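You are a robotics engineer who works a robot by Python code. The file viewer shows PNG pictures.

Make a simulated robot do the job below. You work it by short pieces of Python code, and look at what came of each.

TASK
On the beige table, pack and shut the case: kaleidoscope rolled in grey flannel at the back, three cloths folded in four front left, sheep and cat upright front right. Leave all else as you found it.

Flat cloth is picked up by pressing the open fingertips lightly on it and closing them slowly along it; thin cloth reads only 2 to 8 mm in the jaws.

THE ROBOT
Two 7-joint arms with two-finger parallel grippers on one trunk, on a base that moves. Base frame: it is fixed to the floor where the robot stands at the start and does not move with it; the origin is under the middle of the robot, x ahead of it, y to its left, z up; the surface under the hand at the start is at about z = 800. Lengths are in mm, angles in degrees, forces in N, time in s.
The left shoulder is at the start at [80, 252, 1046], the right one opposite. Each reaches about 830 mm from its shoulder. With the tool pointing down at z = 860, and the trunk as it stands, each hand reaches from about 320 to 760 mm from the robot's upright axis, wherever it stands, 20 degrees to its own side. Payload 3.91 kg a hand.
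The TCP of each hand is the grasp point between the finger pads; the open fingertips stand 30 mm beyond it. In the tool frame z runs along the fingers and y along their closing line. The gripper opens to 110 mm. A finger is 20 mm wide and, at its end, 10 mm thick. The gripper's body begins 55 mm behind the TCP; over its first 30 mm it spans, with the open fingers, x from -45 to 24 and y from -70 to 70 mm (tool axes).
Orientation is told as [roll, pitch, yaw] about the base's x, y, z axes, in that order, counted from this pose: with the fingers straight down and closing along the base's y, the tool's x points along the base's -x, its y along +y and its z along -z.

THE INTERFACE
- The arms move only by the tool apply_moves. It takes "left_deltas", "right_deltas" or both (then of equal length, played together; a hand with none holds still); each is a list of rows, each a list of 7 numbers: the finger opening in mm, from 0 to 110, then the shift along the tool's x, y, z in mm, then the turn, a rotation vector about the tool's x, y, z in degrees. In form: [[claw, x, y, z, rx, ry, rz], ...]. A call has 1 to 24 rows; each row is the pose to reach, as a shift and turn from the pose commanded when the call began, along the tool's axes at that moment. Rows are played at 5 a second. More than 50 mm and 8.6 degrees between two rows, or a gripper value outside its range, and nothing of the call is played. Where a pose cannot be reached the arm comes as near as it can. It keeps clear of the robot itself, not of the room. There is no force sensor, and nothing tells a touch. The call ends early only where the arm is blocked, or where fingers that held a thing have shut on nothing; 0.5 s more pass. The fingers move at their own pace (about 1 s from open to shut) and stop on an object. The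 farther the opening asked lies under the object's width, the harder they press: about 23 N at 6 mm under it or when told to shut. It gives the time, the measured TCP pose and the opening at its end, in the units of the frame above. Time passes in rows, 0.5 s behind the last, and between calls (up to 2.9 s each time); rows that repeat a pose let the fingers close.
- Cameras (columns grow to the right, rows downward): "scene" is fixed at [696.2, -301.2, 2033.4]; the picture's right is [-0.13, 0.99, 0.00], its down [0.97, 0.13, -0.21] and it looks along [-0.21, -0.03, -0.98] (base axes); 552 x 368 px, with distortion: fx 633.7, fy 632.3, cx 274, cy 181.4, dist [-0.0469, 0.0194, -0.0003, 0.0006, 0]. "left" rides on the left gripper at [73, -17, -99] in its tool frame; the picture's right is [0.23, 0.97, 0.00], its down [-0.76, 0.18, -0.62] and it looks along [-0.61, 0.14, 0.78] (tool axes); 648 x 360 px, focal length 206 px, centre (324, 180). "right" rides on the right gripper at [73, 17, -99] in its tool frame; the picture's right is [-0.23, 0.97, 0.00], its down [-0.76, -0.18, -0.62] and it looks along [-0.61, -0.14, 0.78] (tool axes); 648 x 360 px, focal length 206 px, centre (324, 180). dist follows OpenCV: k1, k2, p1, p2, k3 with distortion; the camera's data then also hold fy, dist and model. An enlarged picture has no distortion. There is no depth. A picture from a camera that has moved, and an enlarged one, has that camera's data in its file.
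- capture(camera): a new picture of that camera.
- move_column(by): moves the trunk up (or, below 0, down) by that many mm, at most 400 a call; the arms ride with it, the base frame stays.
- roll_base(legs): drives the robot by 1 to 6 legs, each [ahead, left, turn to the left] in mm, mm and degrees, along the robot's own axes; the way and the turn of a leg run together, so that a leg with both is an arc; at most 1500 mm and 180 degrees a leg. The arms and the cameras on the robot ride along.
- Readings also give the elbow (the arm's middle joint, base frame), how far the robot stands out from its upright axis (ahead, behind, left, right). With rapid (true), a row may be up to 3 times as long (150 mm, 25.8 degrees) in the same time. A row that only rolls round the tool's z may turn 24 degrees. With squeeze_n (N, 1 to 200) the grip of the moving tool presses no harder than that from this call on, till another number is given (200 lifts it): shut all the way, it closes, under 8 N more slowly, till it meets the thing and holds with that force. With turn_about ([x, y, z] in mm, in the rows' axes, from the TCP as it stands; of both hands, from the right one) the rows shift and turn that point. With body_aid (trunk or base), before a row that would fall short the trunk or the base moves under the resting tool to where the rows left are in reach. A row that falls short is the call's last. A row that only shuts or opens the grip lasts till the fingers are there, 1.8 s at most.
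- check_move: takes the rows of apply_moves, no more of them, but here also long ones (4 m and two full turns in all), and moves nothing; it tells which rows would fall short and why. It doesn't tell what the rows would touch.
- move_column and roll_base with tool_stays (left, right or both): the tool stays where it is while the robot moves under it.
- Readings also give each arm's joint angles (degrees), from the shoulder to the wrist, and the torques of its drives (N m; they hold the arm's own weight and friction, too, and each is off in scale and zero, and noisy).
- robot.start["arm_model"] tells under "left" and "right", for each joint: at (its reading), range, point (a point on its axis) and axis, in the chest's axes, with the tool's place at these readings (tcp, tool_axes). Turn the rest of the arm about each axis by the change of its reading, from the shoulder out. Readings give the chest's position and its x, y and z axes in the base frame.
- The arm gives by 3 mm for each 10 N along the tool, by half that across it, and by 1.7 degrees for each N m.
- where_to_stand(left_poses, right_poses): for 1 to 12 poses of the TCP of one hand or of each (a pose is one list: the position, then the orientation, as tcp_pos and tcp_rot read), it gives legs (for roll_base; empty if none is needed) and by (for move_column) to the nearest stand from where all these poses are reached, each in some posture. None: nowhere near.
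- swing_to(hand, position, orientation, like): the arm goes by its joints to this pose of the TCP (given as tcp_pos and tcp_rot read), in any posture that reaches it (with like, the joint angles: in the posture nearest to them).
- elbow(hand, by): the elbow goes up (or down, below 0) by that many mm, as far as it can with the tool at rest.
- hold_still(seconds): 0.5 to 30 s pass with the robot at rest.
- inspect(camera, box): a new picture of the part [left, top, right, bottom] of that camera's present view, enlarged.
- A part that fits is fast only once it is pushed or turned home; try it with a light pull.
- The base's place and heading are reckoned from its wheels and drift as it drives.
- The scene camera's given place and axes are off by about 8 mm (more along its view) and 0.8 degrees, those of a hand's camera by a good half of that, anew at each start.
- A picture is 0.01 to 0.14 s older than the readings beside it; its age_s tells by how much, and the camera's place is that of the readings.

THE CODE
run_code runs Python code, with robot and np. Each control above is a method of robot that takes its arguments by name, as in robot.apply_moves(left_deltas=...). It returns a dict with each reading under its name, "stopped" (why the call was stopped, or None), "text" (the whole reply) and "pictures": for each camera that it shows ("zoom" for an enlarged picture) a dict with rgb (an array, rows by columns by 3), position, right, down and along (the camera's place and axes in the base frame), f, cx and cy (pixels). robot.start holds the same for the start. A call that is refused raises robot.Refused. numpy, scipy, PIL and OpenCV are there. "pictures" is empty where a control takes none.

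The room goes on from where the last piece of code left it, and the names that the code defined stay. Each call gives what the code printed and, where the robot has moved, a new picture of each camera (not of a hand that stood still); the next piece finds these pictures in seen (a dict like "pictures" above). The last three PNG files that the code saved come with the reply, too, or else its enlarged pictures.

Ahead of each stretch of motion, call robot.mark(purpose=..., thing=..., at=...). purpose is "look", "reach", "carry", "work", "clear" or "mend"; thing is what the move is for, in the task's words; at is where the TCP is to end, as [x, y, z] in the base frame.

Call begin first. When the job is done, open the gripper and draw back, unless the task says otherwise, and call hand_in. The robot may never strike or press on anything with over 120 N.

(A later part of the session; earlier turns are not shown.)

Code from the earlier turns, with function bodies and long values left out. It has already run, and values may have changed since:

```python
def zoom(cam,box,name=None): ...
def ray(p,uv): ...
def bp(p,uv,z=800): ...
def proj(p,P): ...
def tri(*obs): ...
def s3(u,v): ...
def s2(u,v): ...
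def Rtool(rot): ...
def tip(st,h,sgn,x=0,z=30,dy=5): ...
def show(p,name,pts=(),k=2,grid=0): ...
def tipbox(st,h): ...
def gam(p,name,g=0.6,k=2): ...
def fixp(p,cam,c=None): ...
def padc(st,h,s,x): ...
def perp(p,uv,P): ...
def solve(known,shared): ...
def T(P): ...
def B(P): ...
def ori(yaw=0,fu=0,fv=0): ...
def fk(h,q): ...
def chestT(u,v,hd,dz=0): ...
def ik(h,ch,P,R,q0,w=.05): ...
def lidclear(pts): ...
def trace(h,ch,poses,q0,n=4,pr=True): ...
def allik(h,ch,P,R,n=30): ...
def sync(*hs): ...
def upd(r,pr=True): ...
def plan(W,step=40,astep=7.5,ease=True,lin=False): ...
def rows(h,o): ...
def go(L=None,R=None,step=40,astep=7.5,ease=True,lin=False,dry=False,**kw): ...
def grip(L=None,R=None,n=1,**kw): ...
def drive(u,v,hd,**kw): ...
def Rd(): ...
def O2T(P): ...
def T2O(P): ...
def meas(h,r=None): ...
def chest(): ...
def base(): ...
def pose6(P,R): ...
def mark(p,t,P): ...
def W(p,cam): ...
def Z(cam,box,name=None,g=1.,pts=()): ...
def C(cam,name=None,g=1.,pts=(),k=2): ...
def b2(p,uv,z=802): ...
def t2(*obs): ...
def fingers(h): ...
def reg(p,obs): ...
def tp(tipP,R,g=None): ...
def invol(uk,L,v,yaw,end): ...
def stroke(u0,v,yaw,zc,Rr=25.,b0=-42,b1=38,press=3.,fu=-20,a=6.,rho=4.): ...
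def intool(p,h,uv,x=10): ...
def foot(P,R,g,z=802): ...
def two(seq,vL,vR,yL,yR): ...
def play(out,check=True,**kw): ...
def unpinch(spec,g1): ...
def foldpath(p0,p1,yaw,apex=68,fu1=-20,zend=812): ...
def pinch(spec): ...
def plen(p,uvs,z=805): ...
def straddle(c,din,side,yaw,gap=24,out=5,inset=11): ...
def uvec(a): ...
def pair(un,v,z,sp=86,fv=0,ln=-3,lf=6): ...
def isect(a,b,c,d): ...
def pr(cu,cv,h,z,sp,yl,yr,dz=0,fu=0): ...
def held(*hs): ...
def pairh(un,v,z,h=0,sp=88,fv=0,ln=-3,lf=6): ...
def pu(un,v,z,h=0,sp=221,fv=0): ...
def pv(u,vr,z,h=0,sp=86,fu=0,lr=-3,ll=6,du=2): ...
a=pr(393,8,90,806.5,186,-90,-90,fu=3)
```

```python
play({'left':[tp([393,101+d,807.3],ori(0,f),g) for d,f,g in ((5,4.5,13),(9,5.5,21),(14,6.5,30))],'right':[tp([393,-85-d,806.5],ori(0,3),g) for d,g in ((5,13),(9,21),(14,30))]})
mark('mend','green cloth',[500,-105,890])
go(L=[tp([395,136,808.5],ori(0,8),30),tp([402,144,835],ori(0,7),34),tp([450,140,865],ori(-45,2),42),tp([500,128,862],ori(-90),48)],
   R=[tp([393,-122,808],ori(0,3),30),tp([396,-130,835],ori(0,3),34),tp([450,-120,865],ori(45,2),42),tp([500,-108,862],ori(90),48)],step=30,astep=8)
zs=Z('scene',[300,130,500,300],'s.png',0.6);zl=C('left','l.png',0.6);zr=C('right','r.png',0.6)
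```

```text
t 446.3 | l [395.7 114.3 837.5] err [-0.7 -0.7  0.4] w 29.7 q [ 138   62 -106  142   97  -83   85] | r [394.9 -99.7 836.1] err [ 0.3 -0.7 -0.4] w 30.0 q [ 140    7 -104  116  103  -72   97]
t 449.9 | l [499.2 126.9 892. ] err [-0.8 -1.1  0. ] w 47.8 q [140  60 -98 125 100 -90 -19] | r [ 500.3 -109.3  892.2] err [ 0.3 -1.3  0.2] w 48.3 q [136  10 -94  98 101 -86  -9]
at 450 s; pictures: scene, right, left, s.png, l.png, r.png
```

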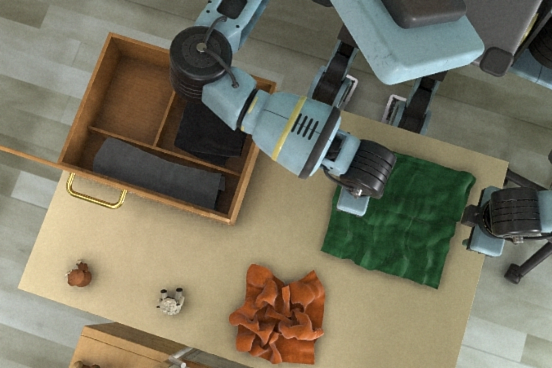

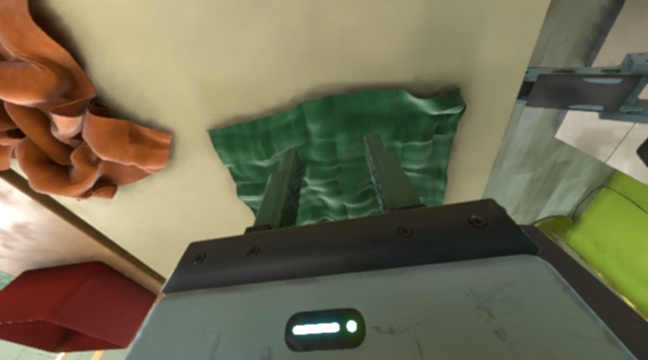

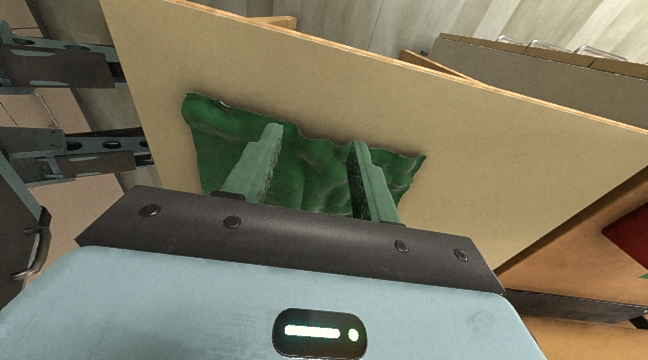

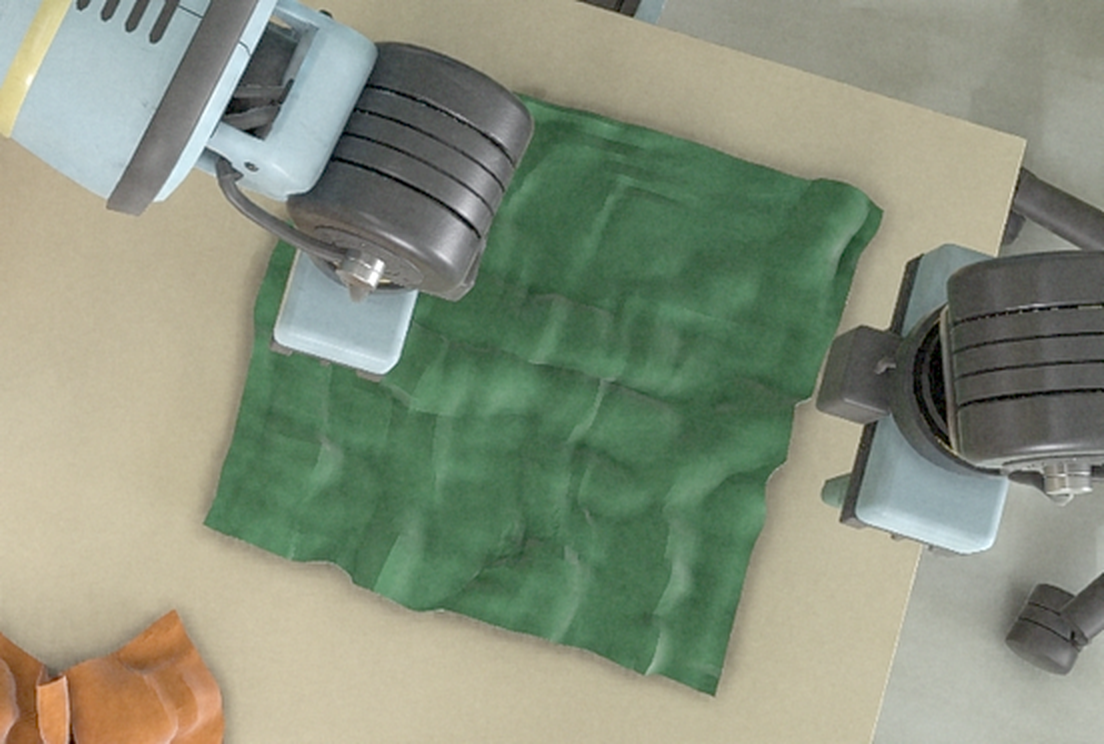

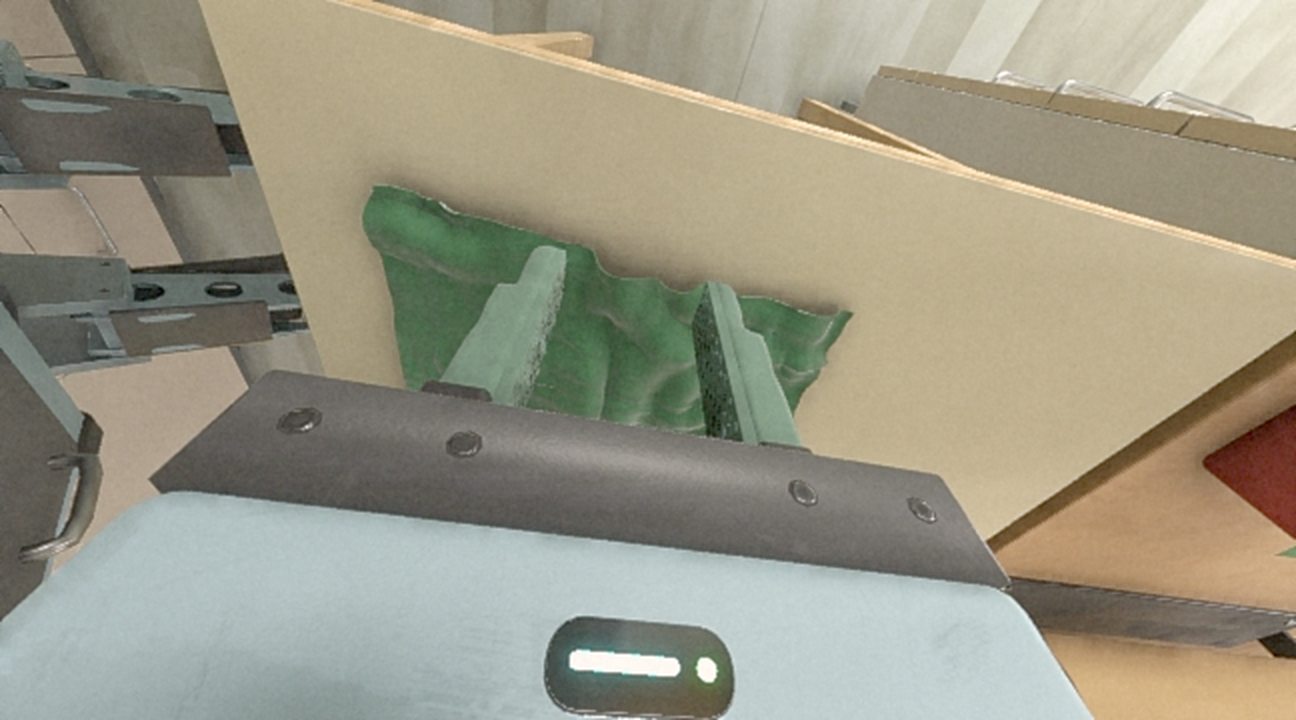

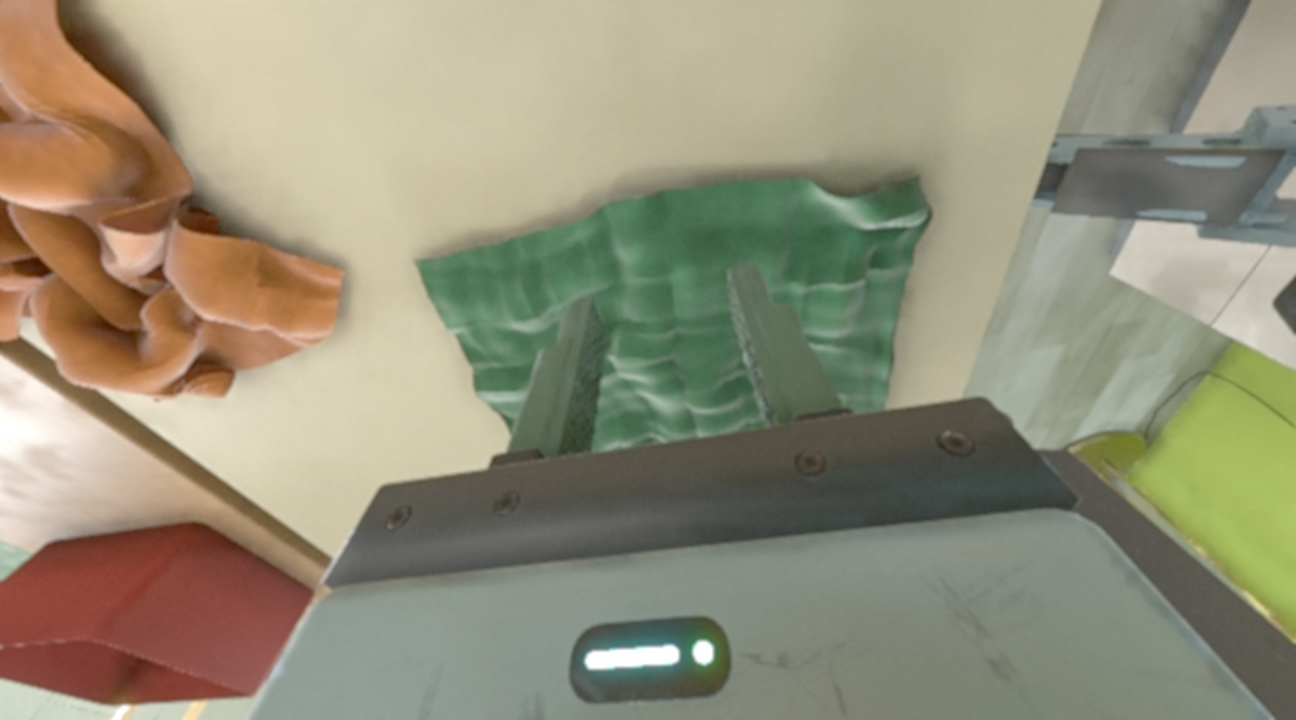

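```python
print('NL',t2((zl,(374,186)),(zs,(883,211))),b2(zl,(374,186),804))
print('FL',t2((zl,(853,314)),(zs,(714,696))),b2(zl,(853,314),804))
print('FR',t2((zr,(415,261)),(zs,(204,523))),b2(zr,(415,261),804))
print('NR',b2(zr,(918,176),804),b2(zr,(918,176),812))
for p in [(440,203),(500,225),(570,244),(595,252),(610,274),(655,279),(680,293),(700,287),(740,295),(800,313)]: print('l',p,b2(zl,p,805))
for p in [(500,241),(560,225),(600,208),(660,191),(720,182),(800,179),(845,197)]: print('r',p,b2(zr,p,805))
for p in [(812,398),(797,405),(786,458),(767,480),(765,520)]: print('s',b2(zs,p,805))
```

```text
NL (array([389. , 125.5, 817.5]), [1.7, 1.7]) [383.  119.5 804. ]
FL (array([617.5, 111.5, 809.1]), [1.7, 1.7]) [619.7 107.9 804. ]
FR (array([ 616.6, -124.9,  807.4]), [2.4, 2.4]) [ 619.6 -126.1  804. ]
NR [ 385.1 -113.8  804. ] [ 389.5 -116.9  812. ]
l (440, 203) [411.1 118.8 805. ]
l (500, 225) [437.3 114.7 805. ]
l (570, 244) [469.7 112.9 805. ]
l (595, 252) [481.8 111.6 805. ]
l (610, 274) [490.7 101.9 805. ]
l (655, 279) [513.1 104.3 805. ]
l (680, 293) [527.3  99.6 805. ]
l (700, 287) [536.2 105.2 805. ]
l (740, 295) [557.4 105.5 805. ]
l (800, 313) [591.8 102.5 805. ]
r (500, 241) [ 573.9 -126.7  805. ]
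r (560, 225) [ 543.5 -127.7  805. ]
r (600, 208) [ 523.2 -131.1  805. ]
r (660, 191) [ 495.3 -132.5  805. ]
r (720, 182) [ 469.2 -130.4  805. ]
r (800, 179) [ 435.3 -124.1  805. ]
r (845, 197) [ 415.7 -112.   805. ]
s [476.8 120.7 805. ]
s [482.  115.1 805. ]
s [506.7 116.6 805. ]
s [518.8 111.1 805. ]
s [536.4 114.9 805. ]
at 450 s; pictures: none, as the robot has not moved
```

```python
mark('work','green cloth',[504,-120,832])
go(L=[tp([506,104,835],ori(-90),48),tp([507,100,814],ori(-90),48),tp([507,100,801.0],ori(-90),48)],
   R=[tp([503,-117,835],ori(90),48),tp([504,-119,814],ori(90),48),tp([504,-119,801.0],ori(90),48)],step=22)
pinch({'left':[0,0,0],'right':[0,0,0]})
zl=Z('left',[150,50,500,210],'l.png',0.6);zr=Z('right',[150,50,500,210],'r.png',0.6)
```

```text
t 451.4 | l [506.   98.9 832.6] err [-1.  -1.1  1.6] w 47.8 q [ 134   55 -103  124   92  -83  -15] | r [ 504.2 -119.8  834.4] err [ 0.2 -0.8  3.4] w 48.3 q [131  11 -99  99  96 -81  -9]
t 459.9 | l [506.2  98.6 832.7] err [-0.8 -1.4  1.7] w 9.5 q [ 134   55 -103  124   92  -83  -15] | r [ 504.1 -119.3  834.4] err [ 0.1 -0.3  3.4] w 3.5 q [131  11 -99  99  96 -81  -9]
at 460 s; pictures: scene, right, left, l.png, r.png
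```

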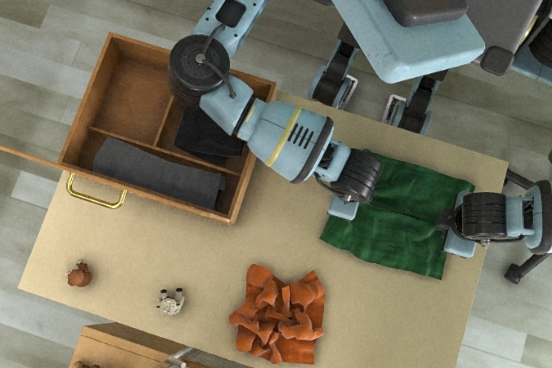

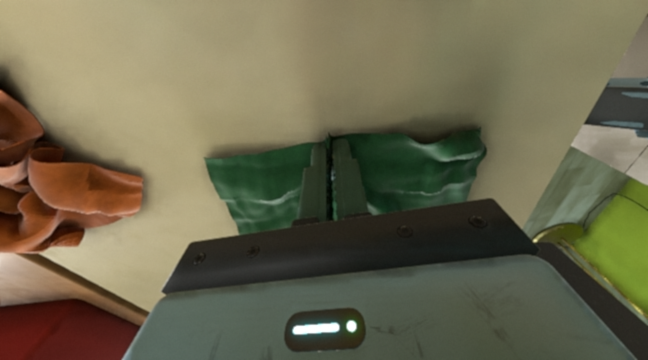

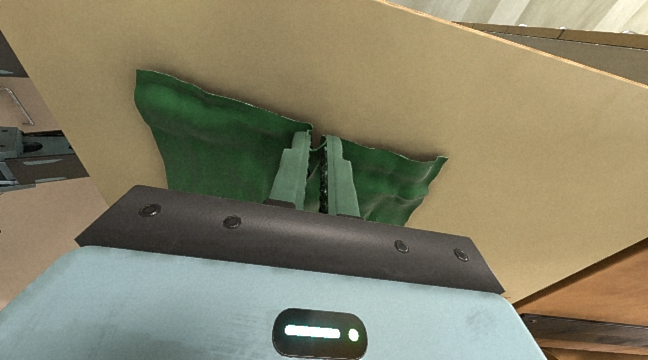

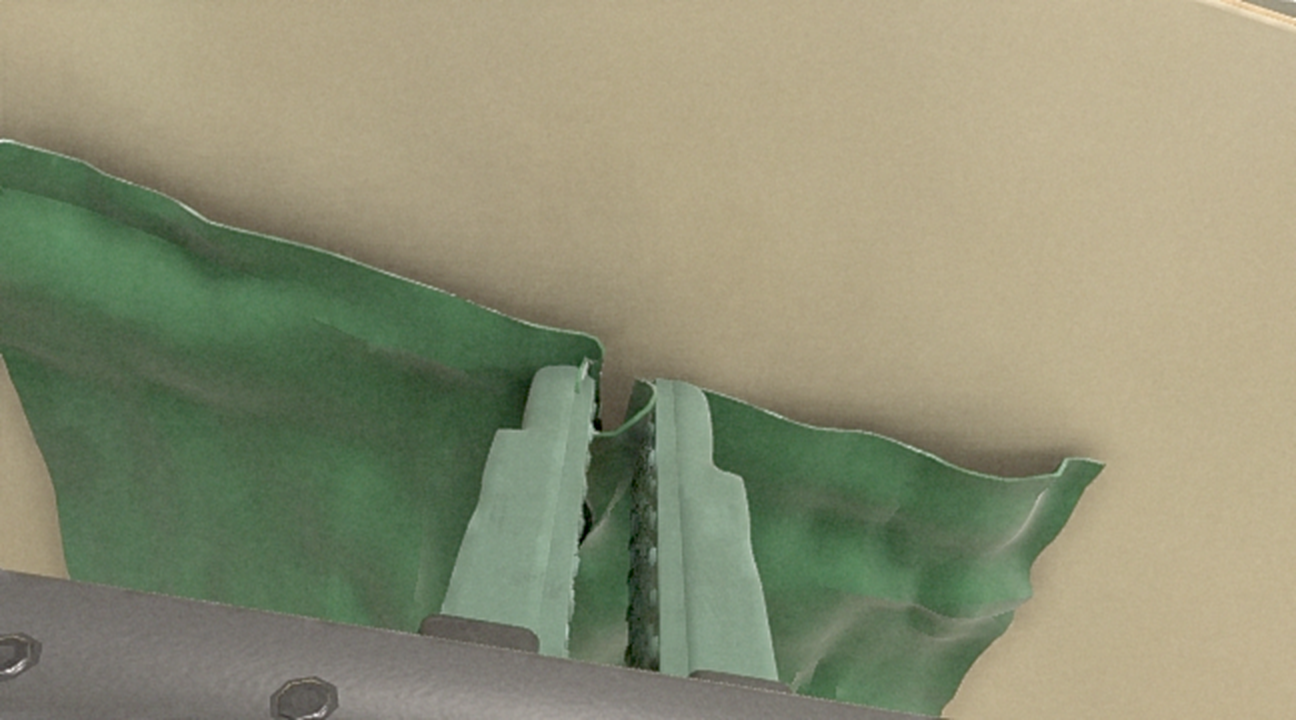

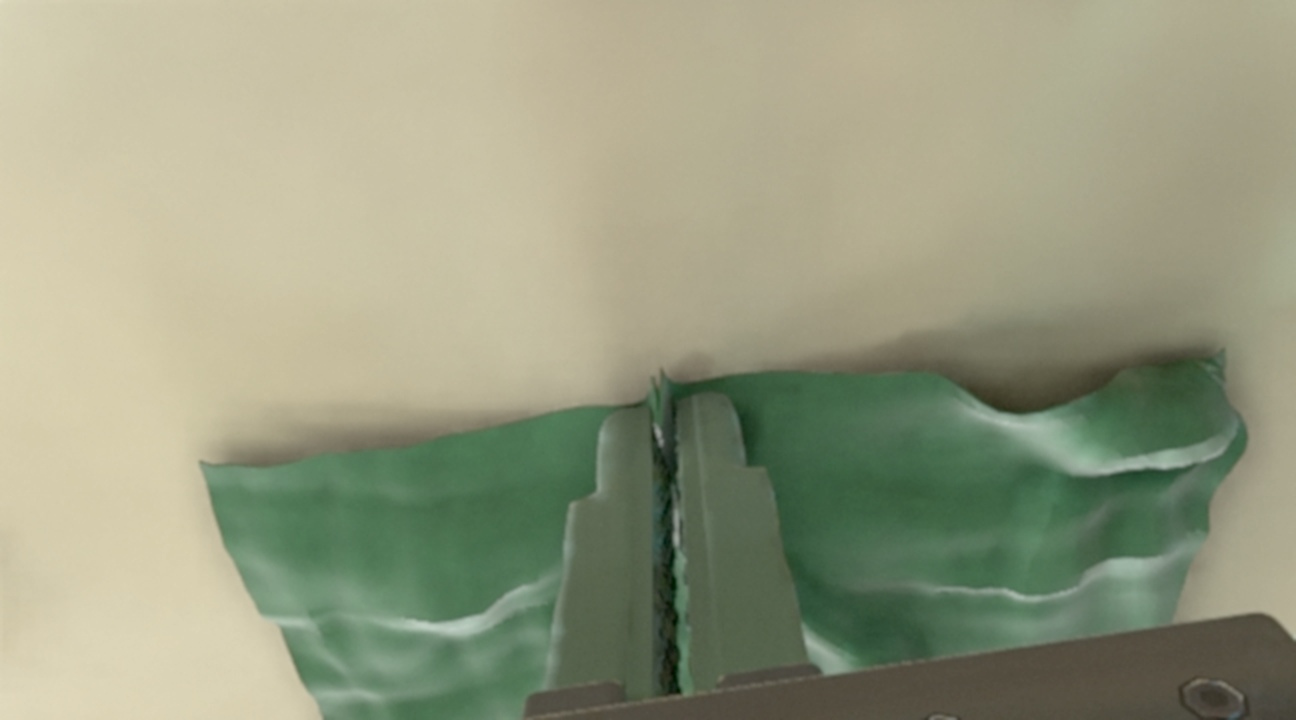

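```python
cl=C('left');cr=C('right')
print('L near',b2(cl,(272,140),808),'far',b2(cl,(896,314),806));print('R near',b2(cr,(962,252),808),'far',b2(cr,(408,315),806))
def wv(u,vr,z,sp=217,fu=0,du=0): return tp([u+du,vr+sp,z],ori(-90,fu)),tp([u,vr,z],ori(90,fu))
mark('work','green cloth',[535,-190,960])
a=[wv(505,-121,840,217,0,3),wv(515,-145,900,217,0,2),wv(535,-190,928,217,-2,0)]
go(L=[x[0] for x in a],R=[x[1] for x in a],step=24)
zl=Z('left',[200,30,440,190],'l.png',0.6);zr=Z('right',[200,30,440,190],'r.png',0.6);zs=Z('scene',[270,150,470,300],'s.png',0.6)
```

```text
L near [401.9 124.  808. ] far [599.6 112.4 806. ]
R near [ 404.6 -119.2  808. ] far [ 596.8 -136.8  806. ]
t 462.1 | l [533.9  25.9 958.8] err [-0.  -1.1  0.8] w 9.5 q [144  40 -93 111 106 -93 -12] | r [ 533.7 -190.5  958.2] err [-0.3 -0.5  0.2] w 2.4 q [141  21 -91  97 104 -92 -20]
at 463 s; pictures: scene, right, left, l.png, r.png, s.png
```

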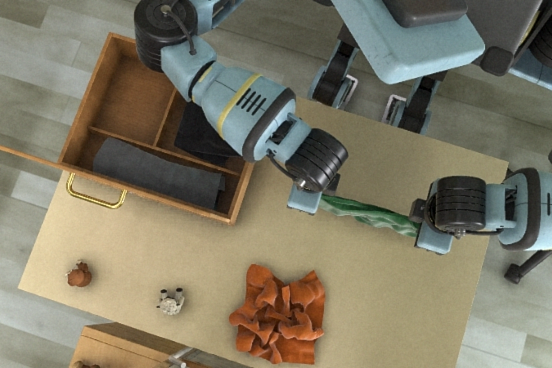

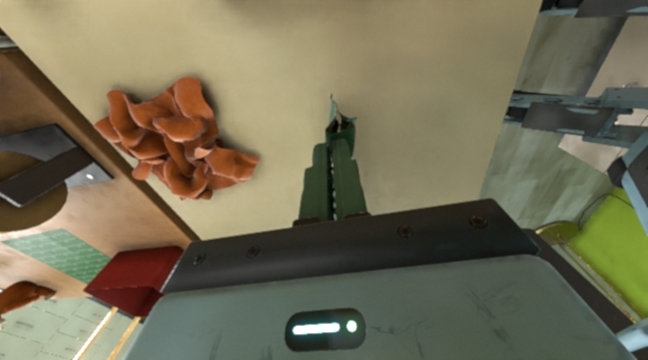

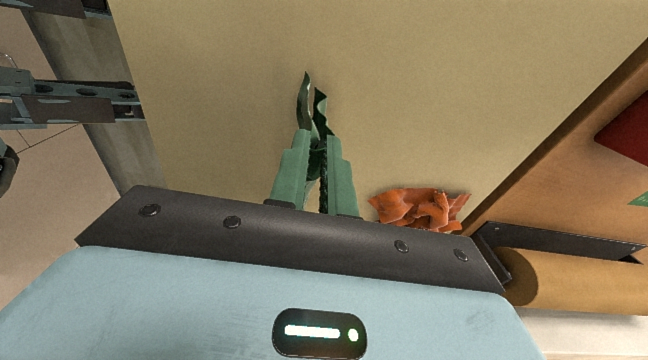

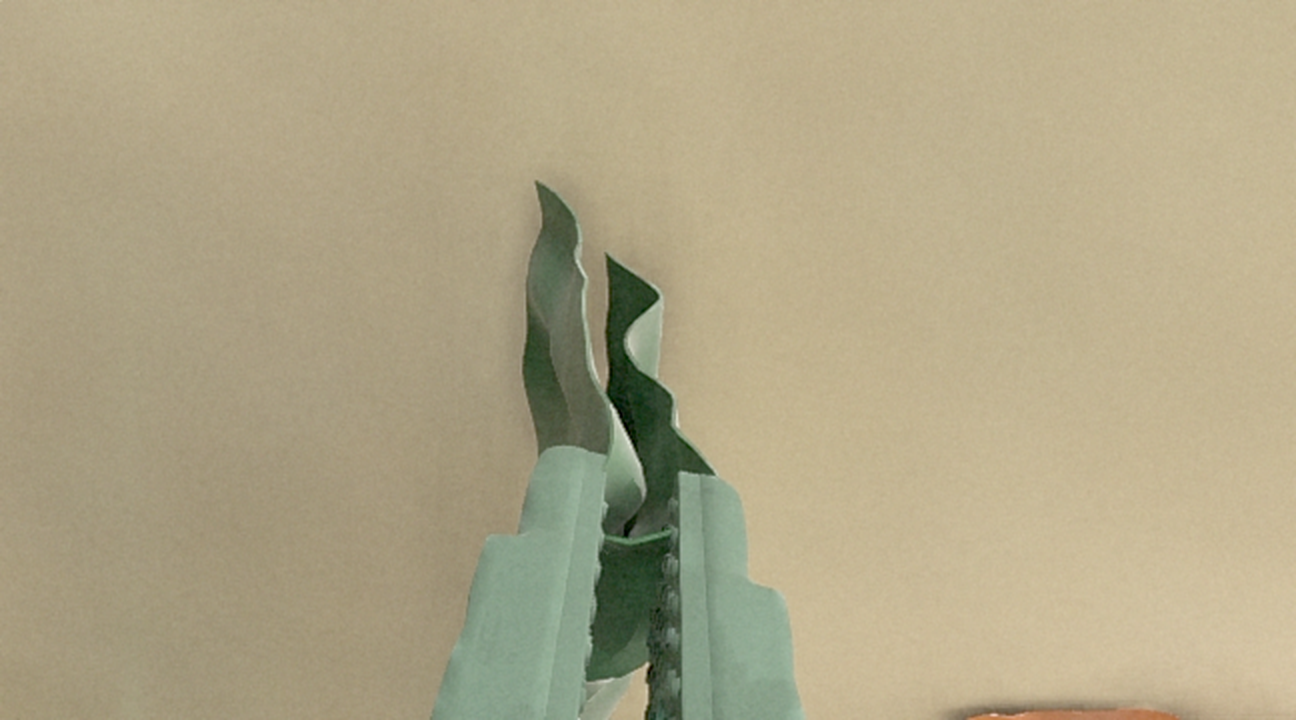

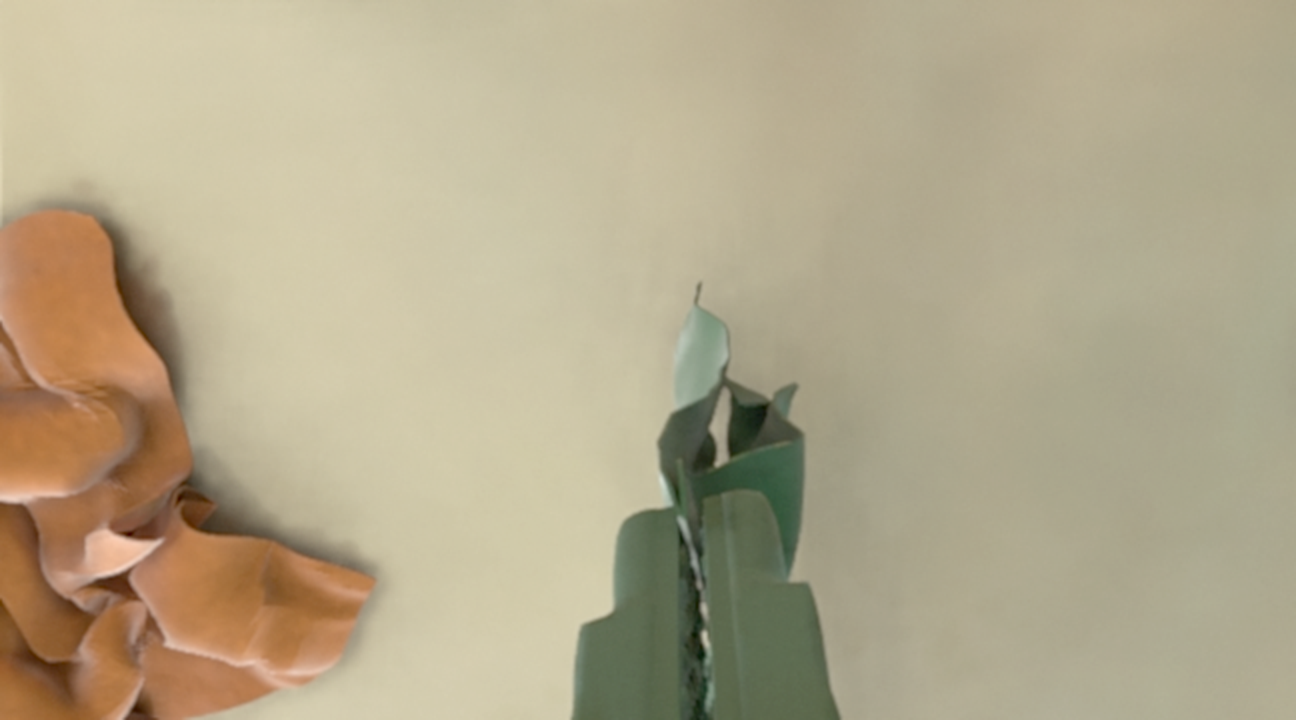

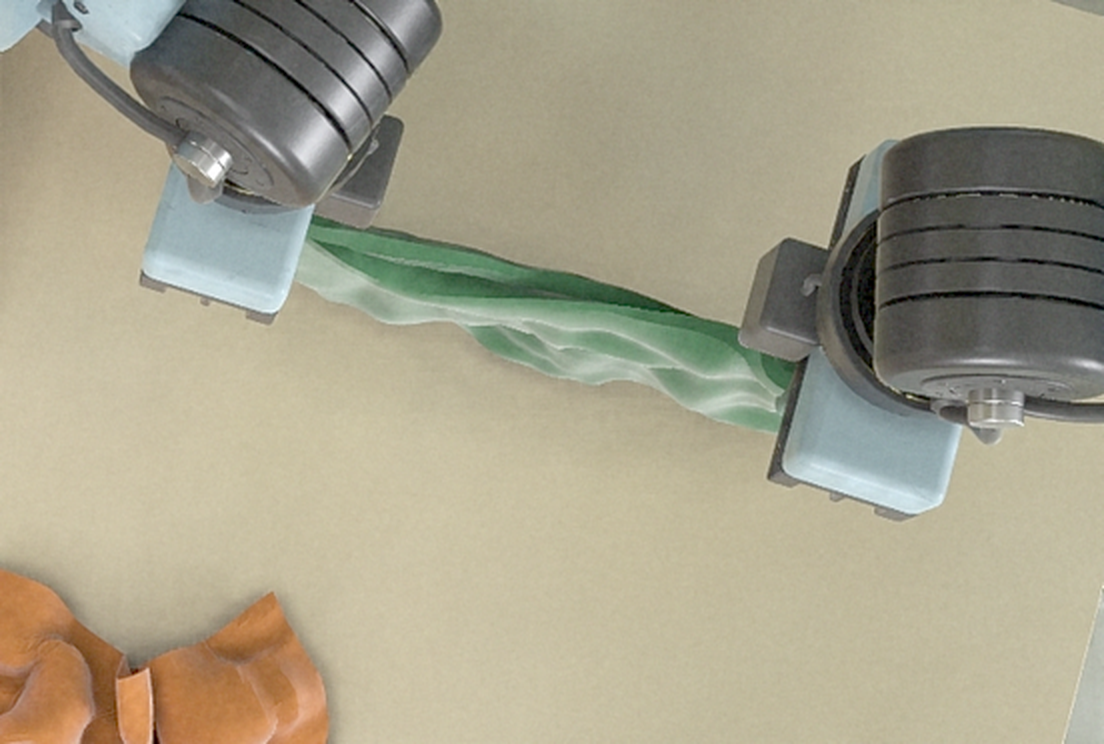

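```python
mark('work','green cloth',[422,-180,838])
a=[wv(566,-180,918,217,-3),wv(556,-180,898,217,-4),wv(515,-180,857,217,-5),wv(470,-180,820,217,-6),wv(424,-180,810,217,-6)]
go(L=[x[0] for x in a],R=[x[1] for x in a],step=22)
zl=Z('left',[200,30,560,220],'l.png',0.6);zr=Z('right',[100,30,460,220],'r.png',0.6);zs=Z('scene',[270,130,470,280],'s.png',0.6)
```

```text
t 466.1 | l [420.5  36.  840.8] err [-0.4 -1.   1. ] w 9.5 q [ 135   45 -102  141   86  -83   12] | r [ 421.2 -180.7  839.3] err [ 0.3 -0.7 -0.5] w 2.7 q [ 134   23 -100  126   88  -81    6]
at 466 s; pictures: scene, right, left, l.png, r.png, s.png
```

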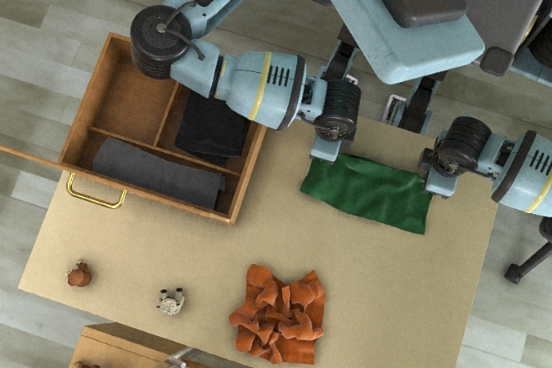

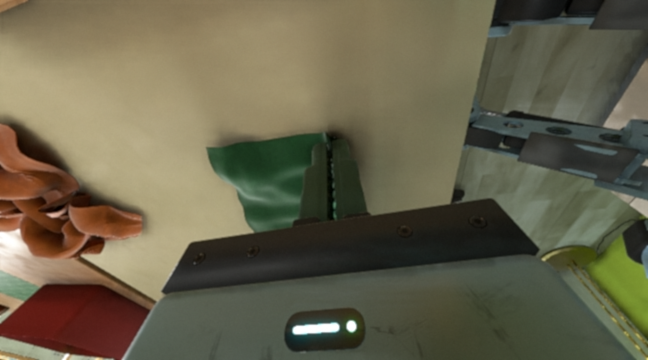

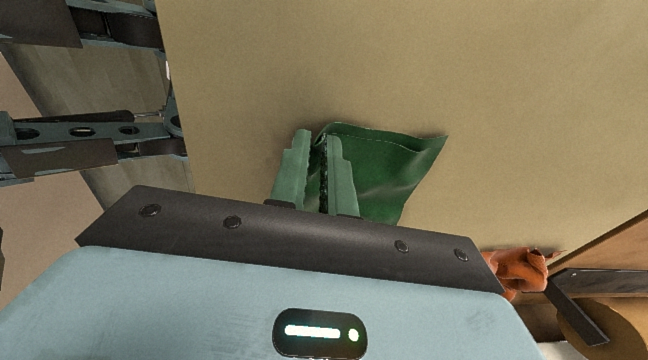

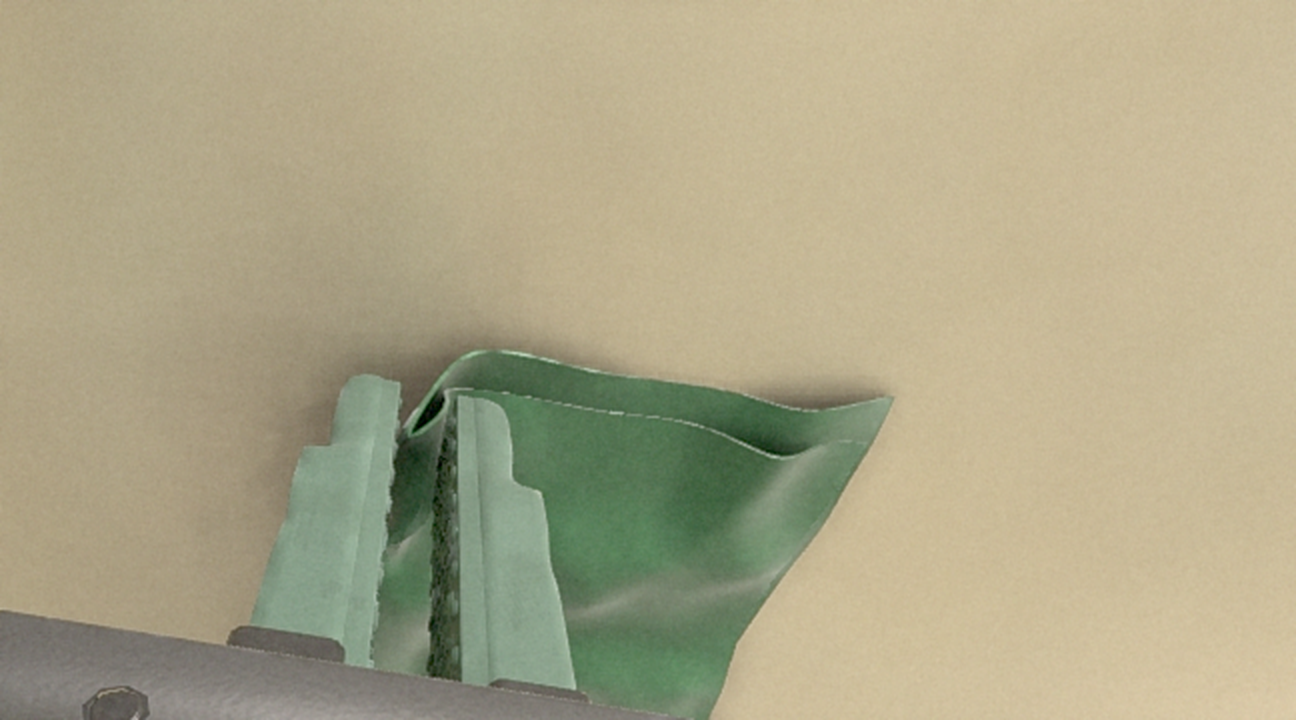

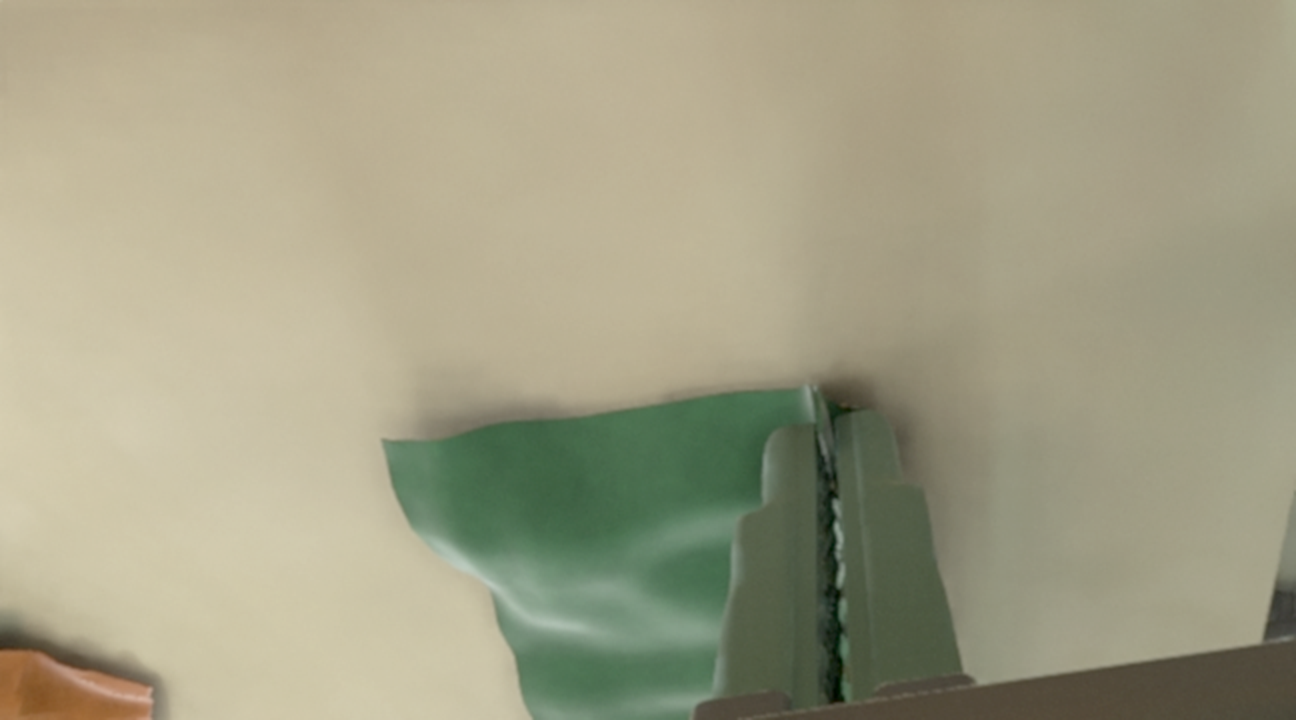

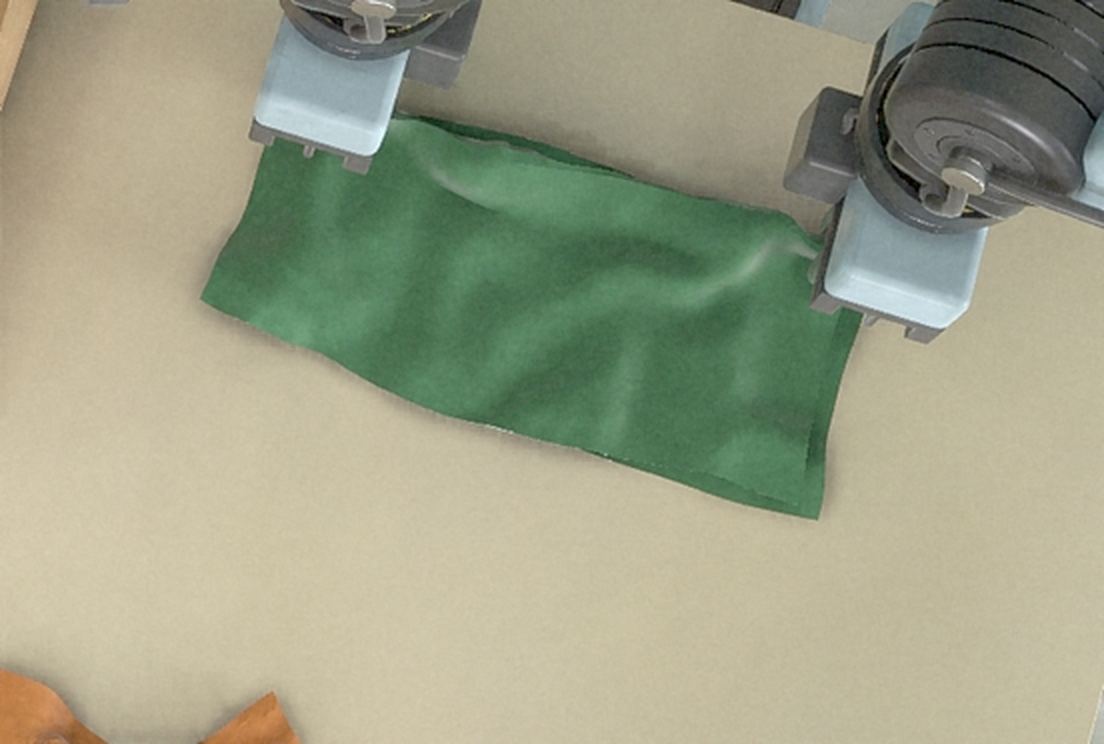

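```python
unpinch({'left':[-13,0,0],'right':[-13,0,0]},28)
mark('reach','green cloth',[415,-72,890])
go(L=[tp([394,37,815],ori(-90,-4),28),tp([396,37,842],ori(-90,-2),30),tp([460,10,872],ori(-130,2),42),tp([515,-45,868],ori(-168,5),54),tp([520,-70,862],ori(-179.9,5),58)],
   R=[tp([394,-180,815],ori(90,-4),28),tp([392,-180,842],ori(90,-2),30),tp([398,-150,872],ori(50,-2),42),tp([408,-95,868],ori(12,-3),54),tp([413,-70,862],ori(0,-3),58)],step=30,astep=8)
zl=C('left','l.png',0.6);zr=C('right','r.png',0.6);zs=Z('scene',[270,130,470,280],'s.png',0.6)
```

```text
t 467.2 | l [407.3  35.9 840.3] err [-0.6 -1.1  0.5] w 28.4 q [ 135   44 -102  143   86  -83   15] | r [ 408.2 -180.8  840.3] err [ 0.3 -0.8  0.5] w 28.4 q [ 134   24 -100  129   88  -81    9]
left hand would fall short: row 1 (row 1: joint 4 at its end (1 is at the shoulder); short by 7.0 mm and 1.0 degrees; another posture of the arm reaches the last pose; with body_aid the robot looks for a place from which the rows are in reach)
Traceback (most recent call last):
  File "code202", line 3, in <module>
    go(L=[tp([394,37,815],ori(-90,-4),28),tp([396,37,842],ori(-90,-2),30),tp([460,10,872],ori(-130,2),42),tp([515,-45,868],ori(-168,5),54),tp([520,-70,862],ori(-179.9,5),58)],
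    ~~^^^^^^^^^^^^^^^^^^^^^^^^^^^^^^^^^^^^^^^^^^^^^^^^^^^^^^^^^^^^^^^^^^^^^^^^^^^^^^^^^^^^^^^^^^^^^^^^^^^^^^^^^^^^^^^^^^^^^^^^^^^^^^^^^^^^^^^^^^^^^^^^^^^^^^^^^^^^^^^^^^^^^^^^^
  File "code16", line 70, in go
    return play(out,**kw)
  File "code62", line 9, in play
    if 'every row is in reach' not in t: print(t); raise RuntimeError('not in reach')
                                                   ^^^^^^^^^^^^^^^^^^^^^^^^^^^^^^^^^^
RuntimeError: not in reach
at 467 s; pictures: scene, right, left
```

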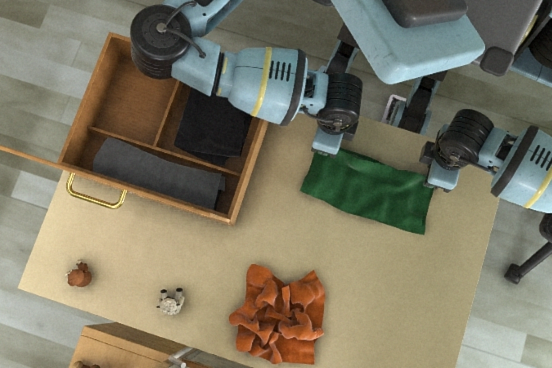

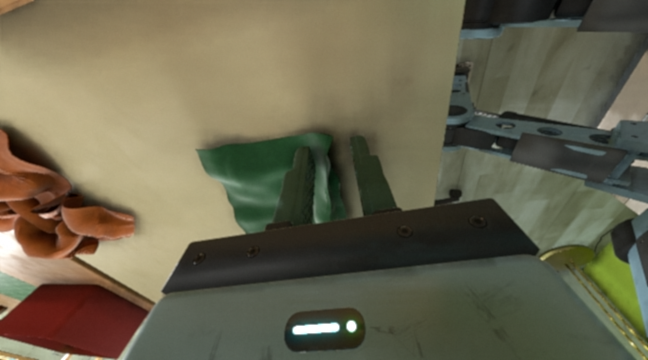

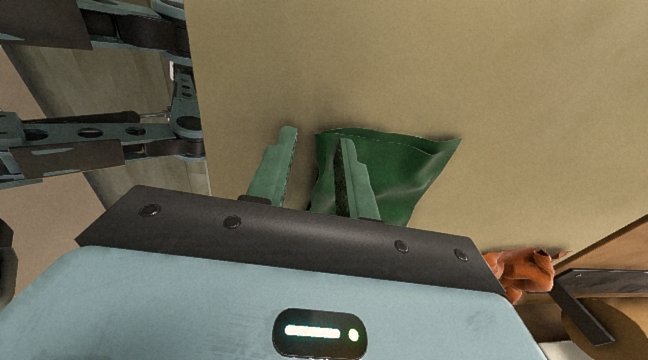

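```python
go(L=[tp([410,37,840],ori(-90,-3),30),tp([460,10,872],ori(-130,2),42),tp([515,-45,868],ori(-168,5),54),tp([520,-70,862],ori(-179.9,5),58)],
   R=[tp([402,-180,838],ori(90,-3),30),tp([400,-150,872],ori(50,-2),42),tp([408,-95,868],ori(12,-3),54),tp([413,-70,862],ori(0,-3),58)],step=30,astep=8)
zl=C('left','l.png',0.6);zr=C('right','r.png',0.6);zs=Z('scene',[270,130,470,280],'s.png',0.6)
```

```text
t 470.4 | l [521.8 -71.4 892.2] err [-0.9 -1.4  0.3] w 58.3 q [131  25 -90 103 102 -92 -95] | r [411.9 -70.5 892.3] err [ 0.4 -0.5  0.3] w 58.3 q [144   4 -98 111 104 -78  98]
at 470 s; pictures: scene, right, left, l.png, r.png, s.png
```

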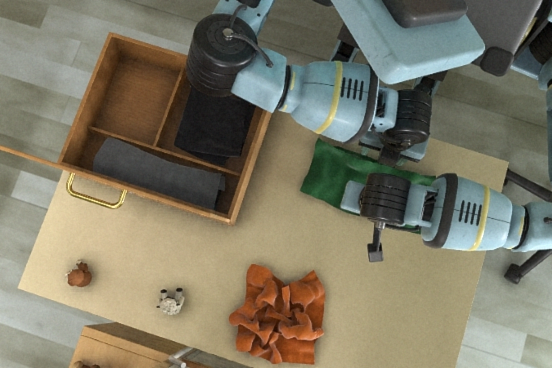

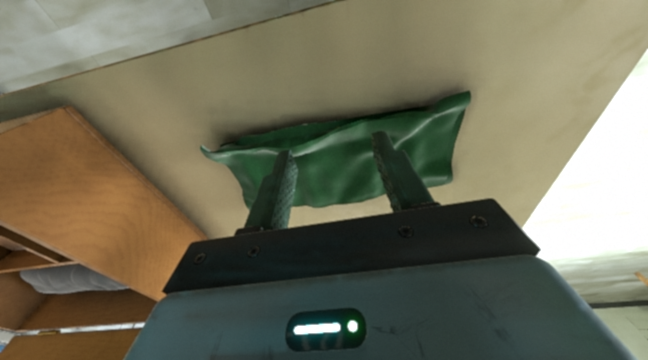

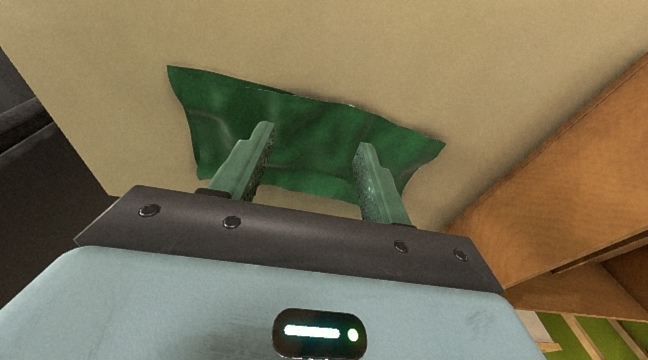

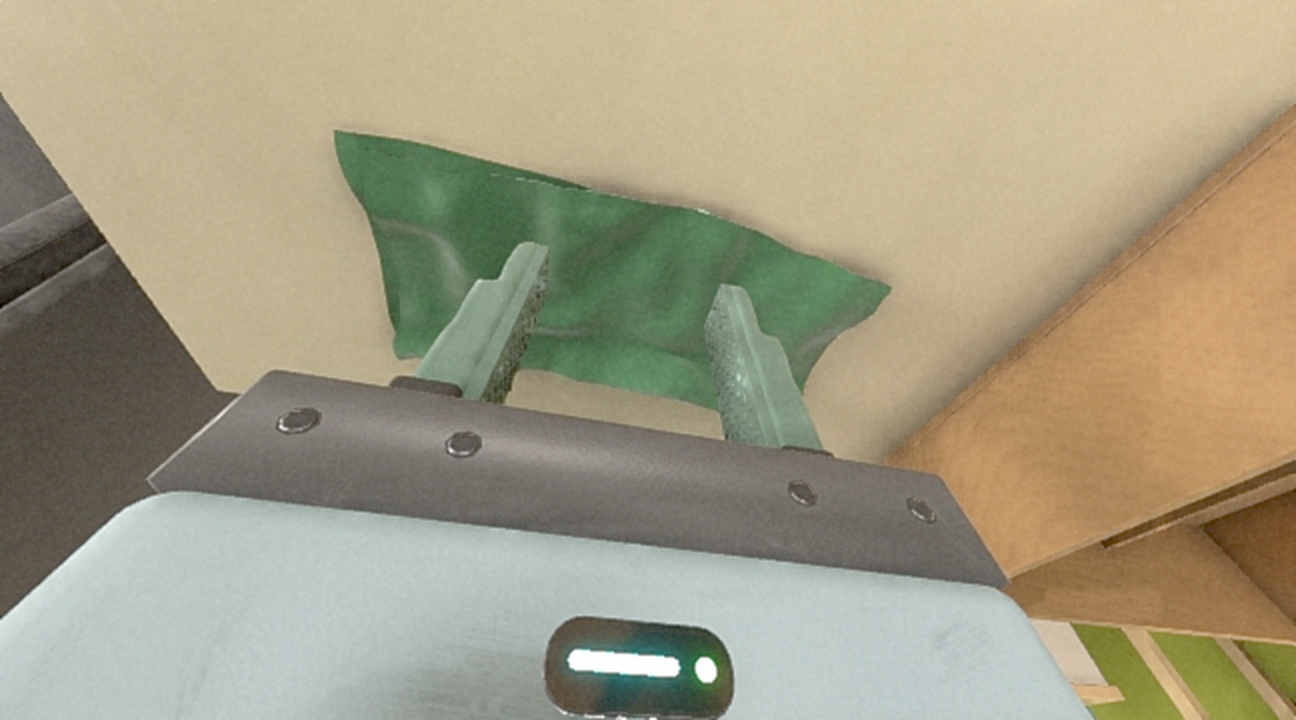

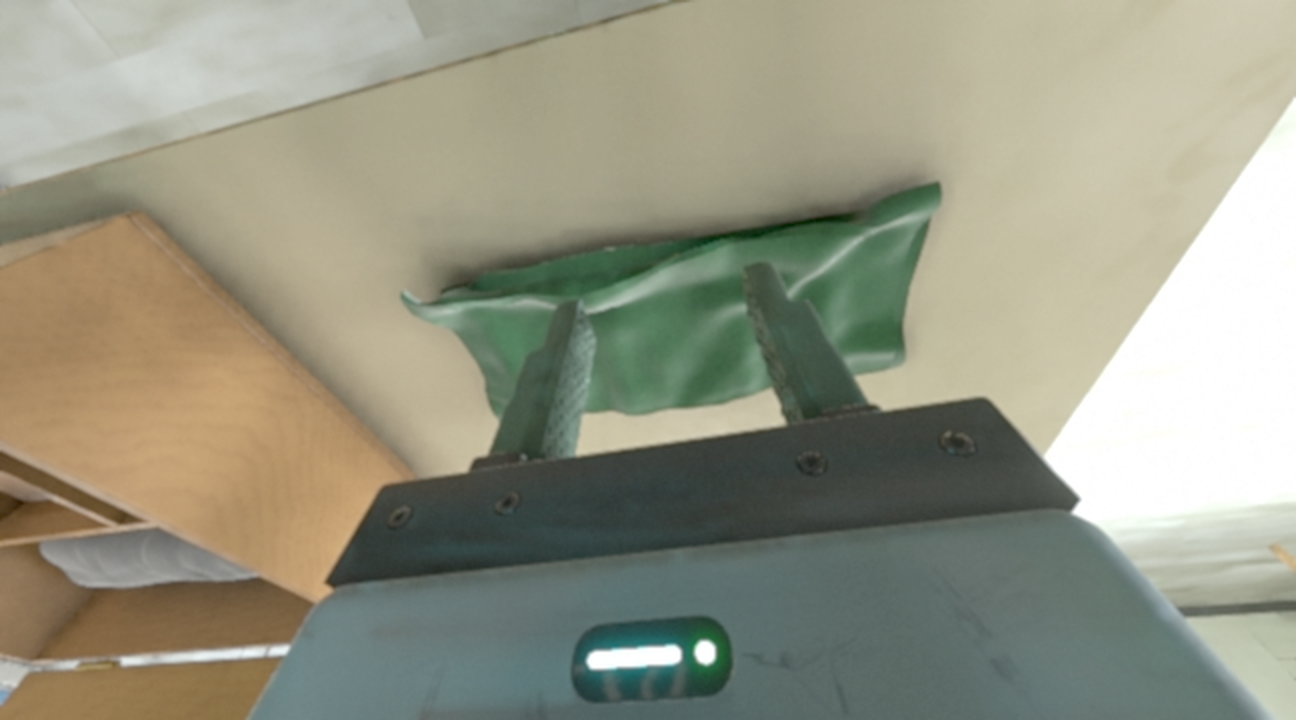

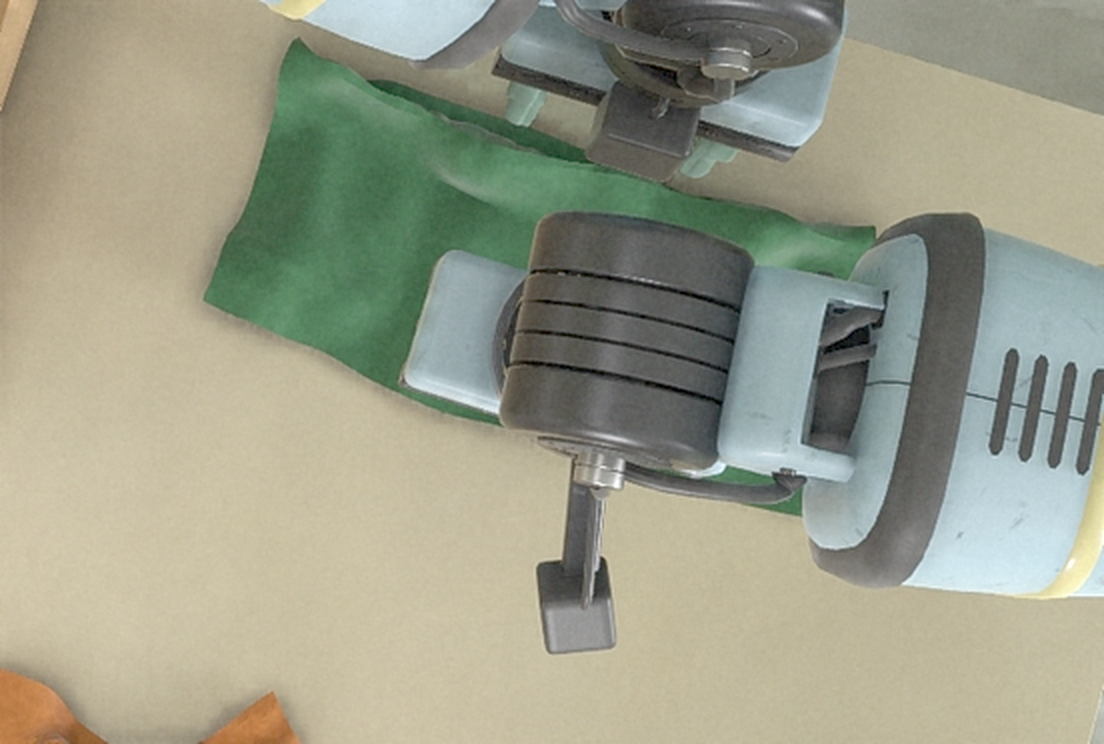

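```python
for p in [(334,131),(430,148),(520,169),(590,189),(650,202),(700,210),(760,232),(891,288)]: print('l',p,b2(zl,p,805))
for p in [(402,292),(480,275),(550,261),(610,248),(680,240),(760,229),(850,213),(940,183)]: print('r',p,b2(zr,p,805),b2(zr,p,818))
for p in [(600,296),(650,272),(720,240)]: print('r top',p,b2(zr,p,815),b2(zr,p,825))
print(t2((zr,(402,292)),(zs,(299,38))),t2((zr,(940,183)),(zs,(876,227))),t2((zl,(891,288)),(zs,(203,298))))
zl2=Z('left',[240,70,420,170],'l.png',0.5);zr2=Z('right',[240,90,420,190],'r.png',0.5)
```

```text
l (334, 131) [526.6  54.5 805. ]
l (430, 148) [529.   17.4 805. ]
l (520, 169) [529.2 -18.8 805. ]
l (590, 189) [527.9 -48.6 805. ]
l (650, 202) [528.5 -75.1 805. ]
l (700, 210) [530.2 -97.5 805. ]
l (760, 232) [ 526.8 -127.4  805. ]
l (891, 288) [ 514.4 -203.4  805. ]
r (402, 292) [ 412.2 -206.7  805. ] [ 406.3 -196.3  818. ]
r (480, 275) [ 412.1 -162.8  805. ] [ 406.2 -155.5  818. ]
r (550, 261) [ 412.6 -125.8  805. ] [ 406.7 -121.1  818. ]
r (610, 248) [412.5 -95.2 805. ] [406.6 -92.7 818. ]
r (680, 240) [415.9 -61.8 805. ] [409.7 -61.6 818. ]
r (760, 229) [418.8 -24.5 805. ] [412.4 -26.9 818. ]
r (850, 213) [420.1  15.9 805. ] [413.7  10.6 818. ]
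r (940, 183) [415.   52.8 805. ] [408.9  45.  818. ]
r top (600, 296) [ 431.3 -105.2  815. ] [ 425.5 -102.5  825. ]
r top (650, 272) [423.9 -78.2 815. ] [418.4 -77.1 825. ]
r top (720, 240) [415.1 -44.1 815. ] [410.2 -45.  825. ]
(array([ 405.1, -192.7,  821.7]), [0.8, 0.8]) (array([408.5,  47.3, 817.5]), [2.0, 2.0]) (array([ 517.7, -197. ,  813. ]), [0.6, 0.6])
at 470 s; pictures: l.png, r.png
```

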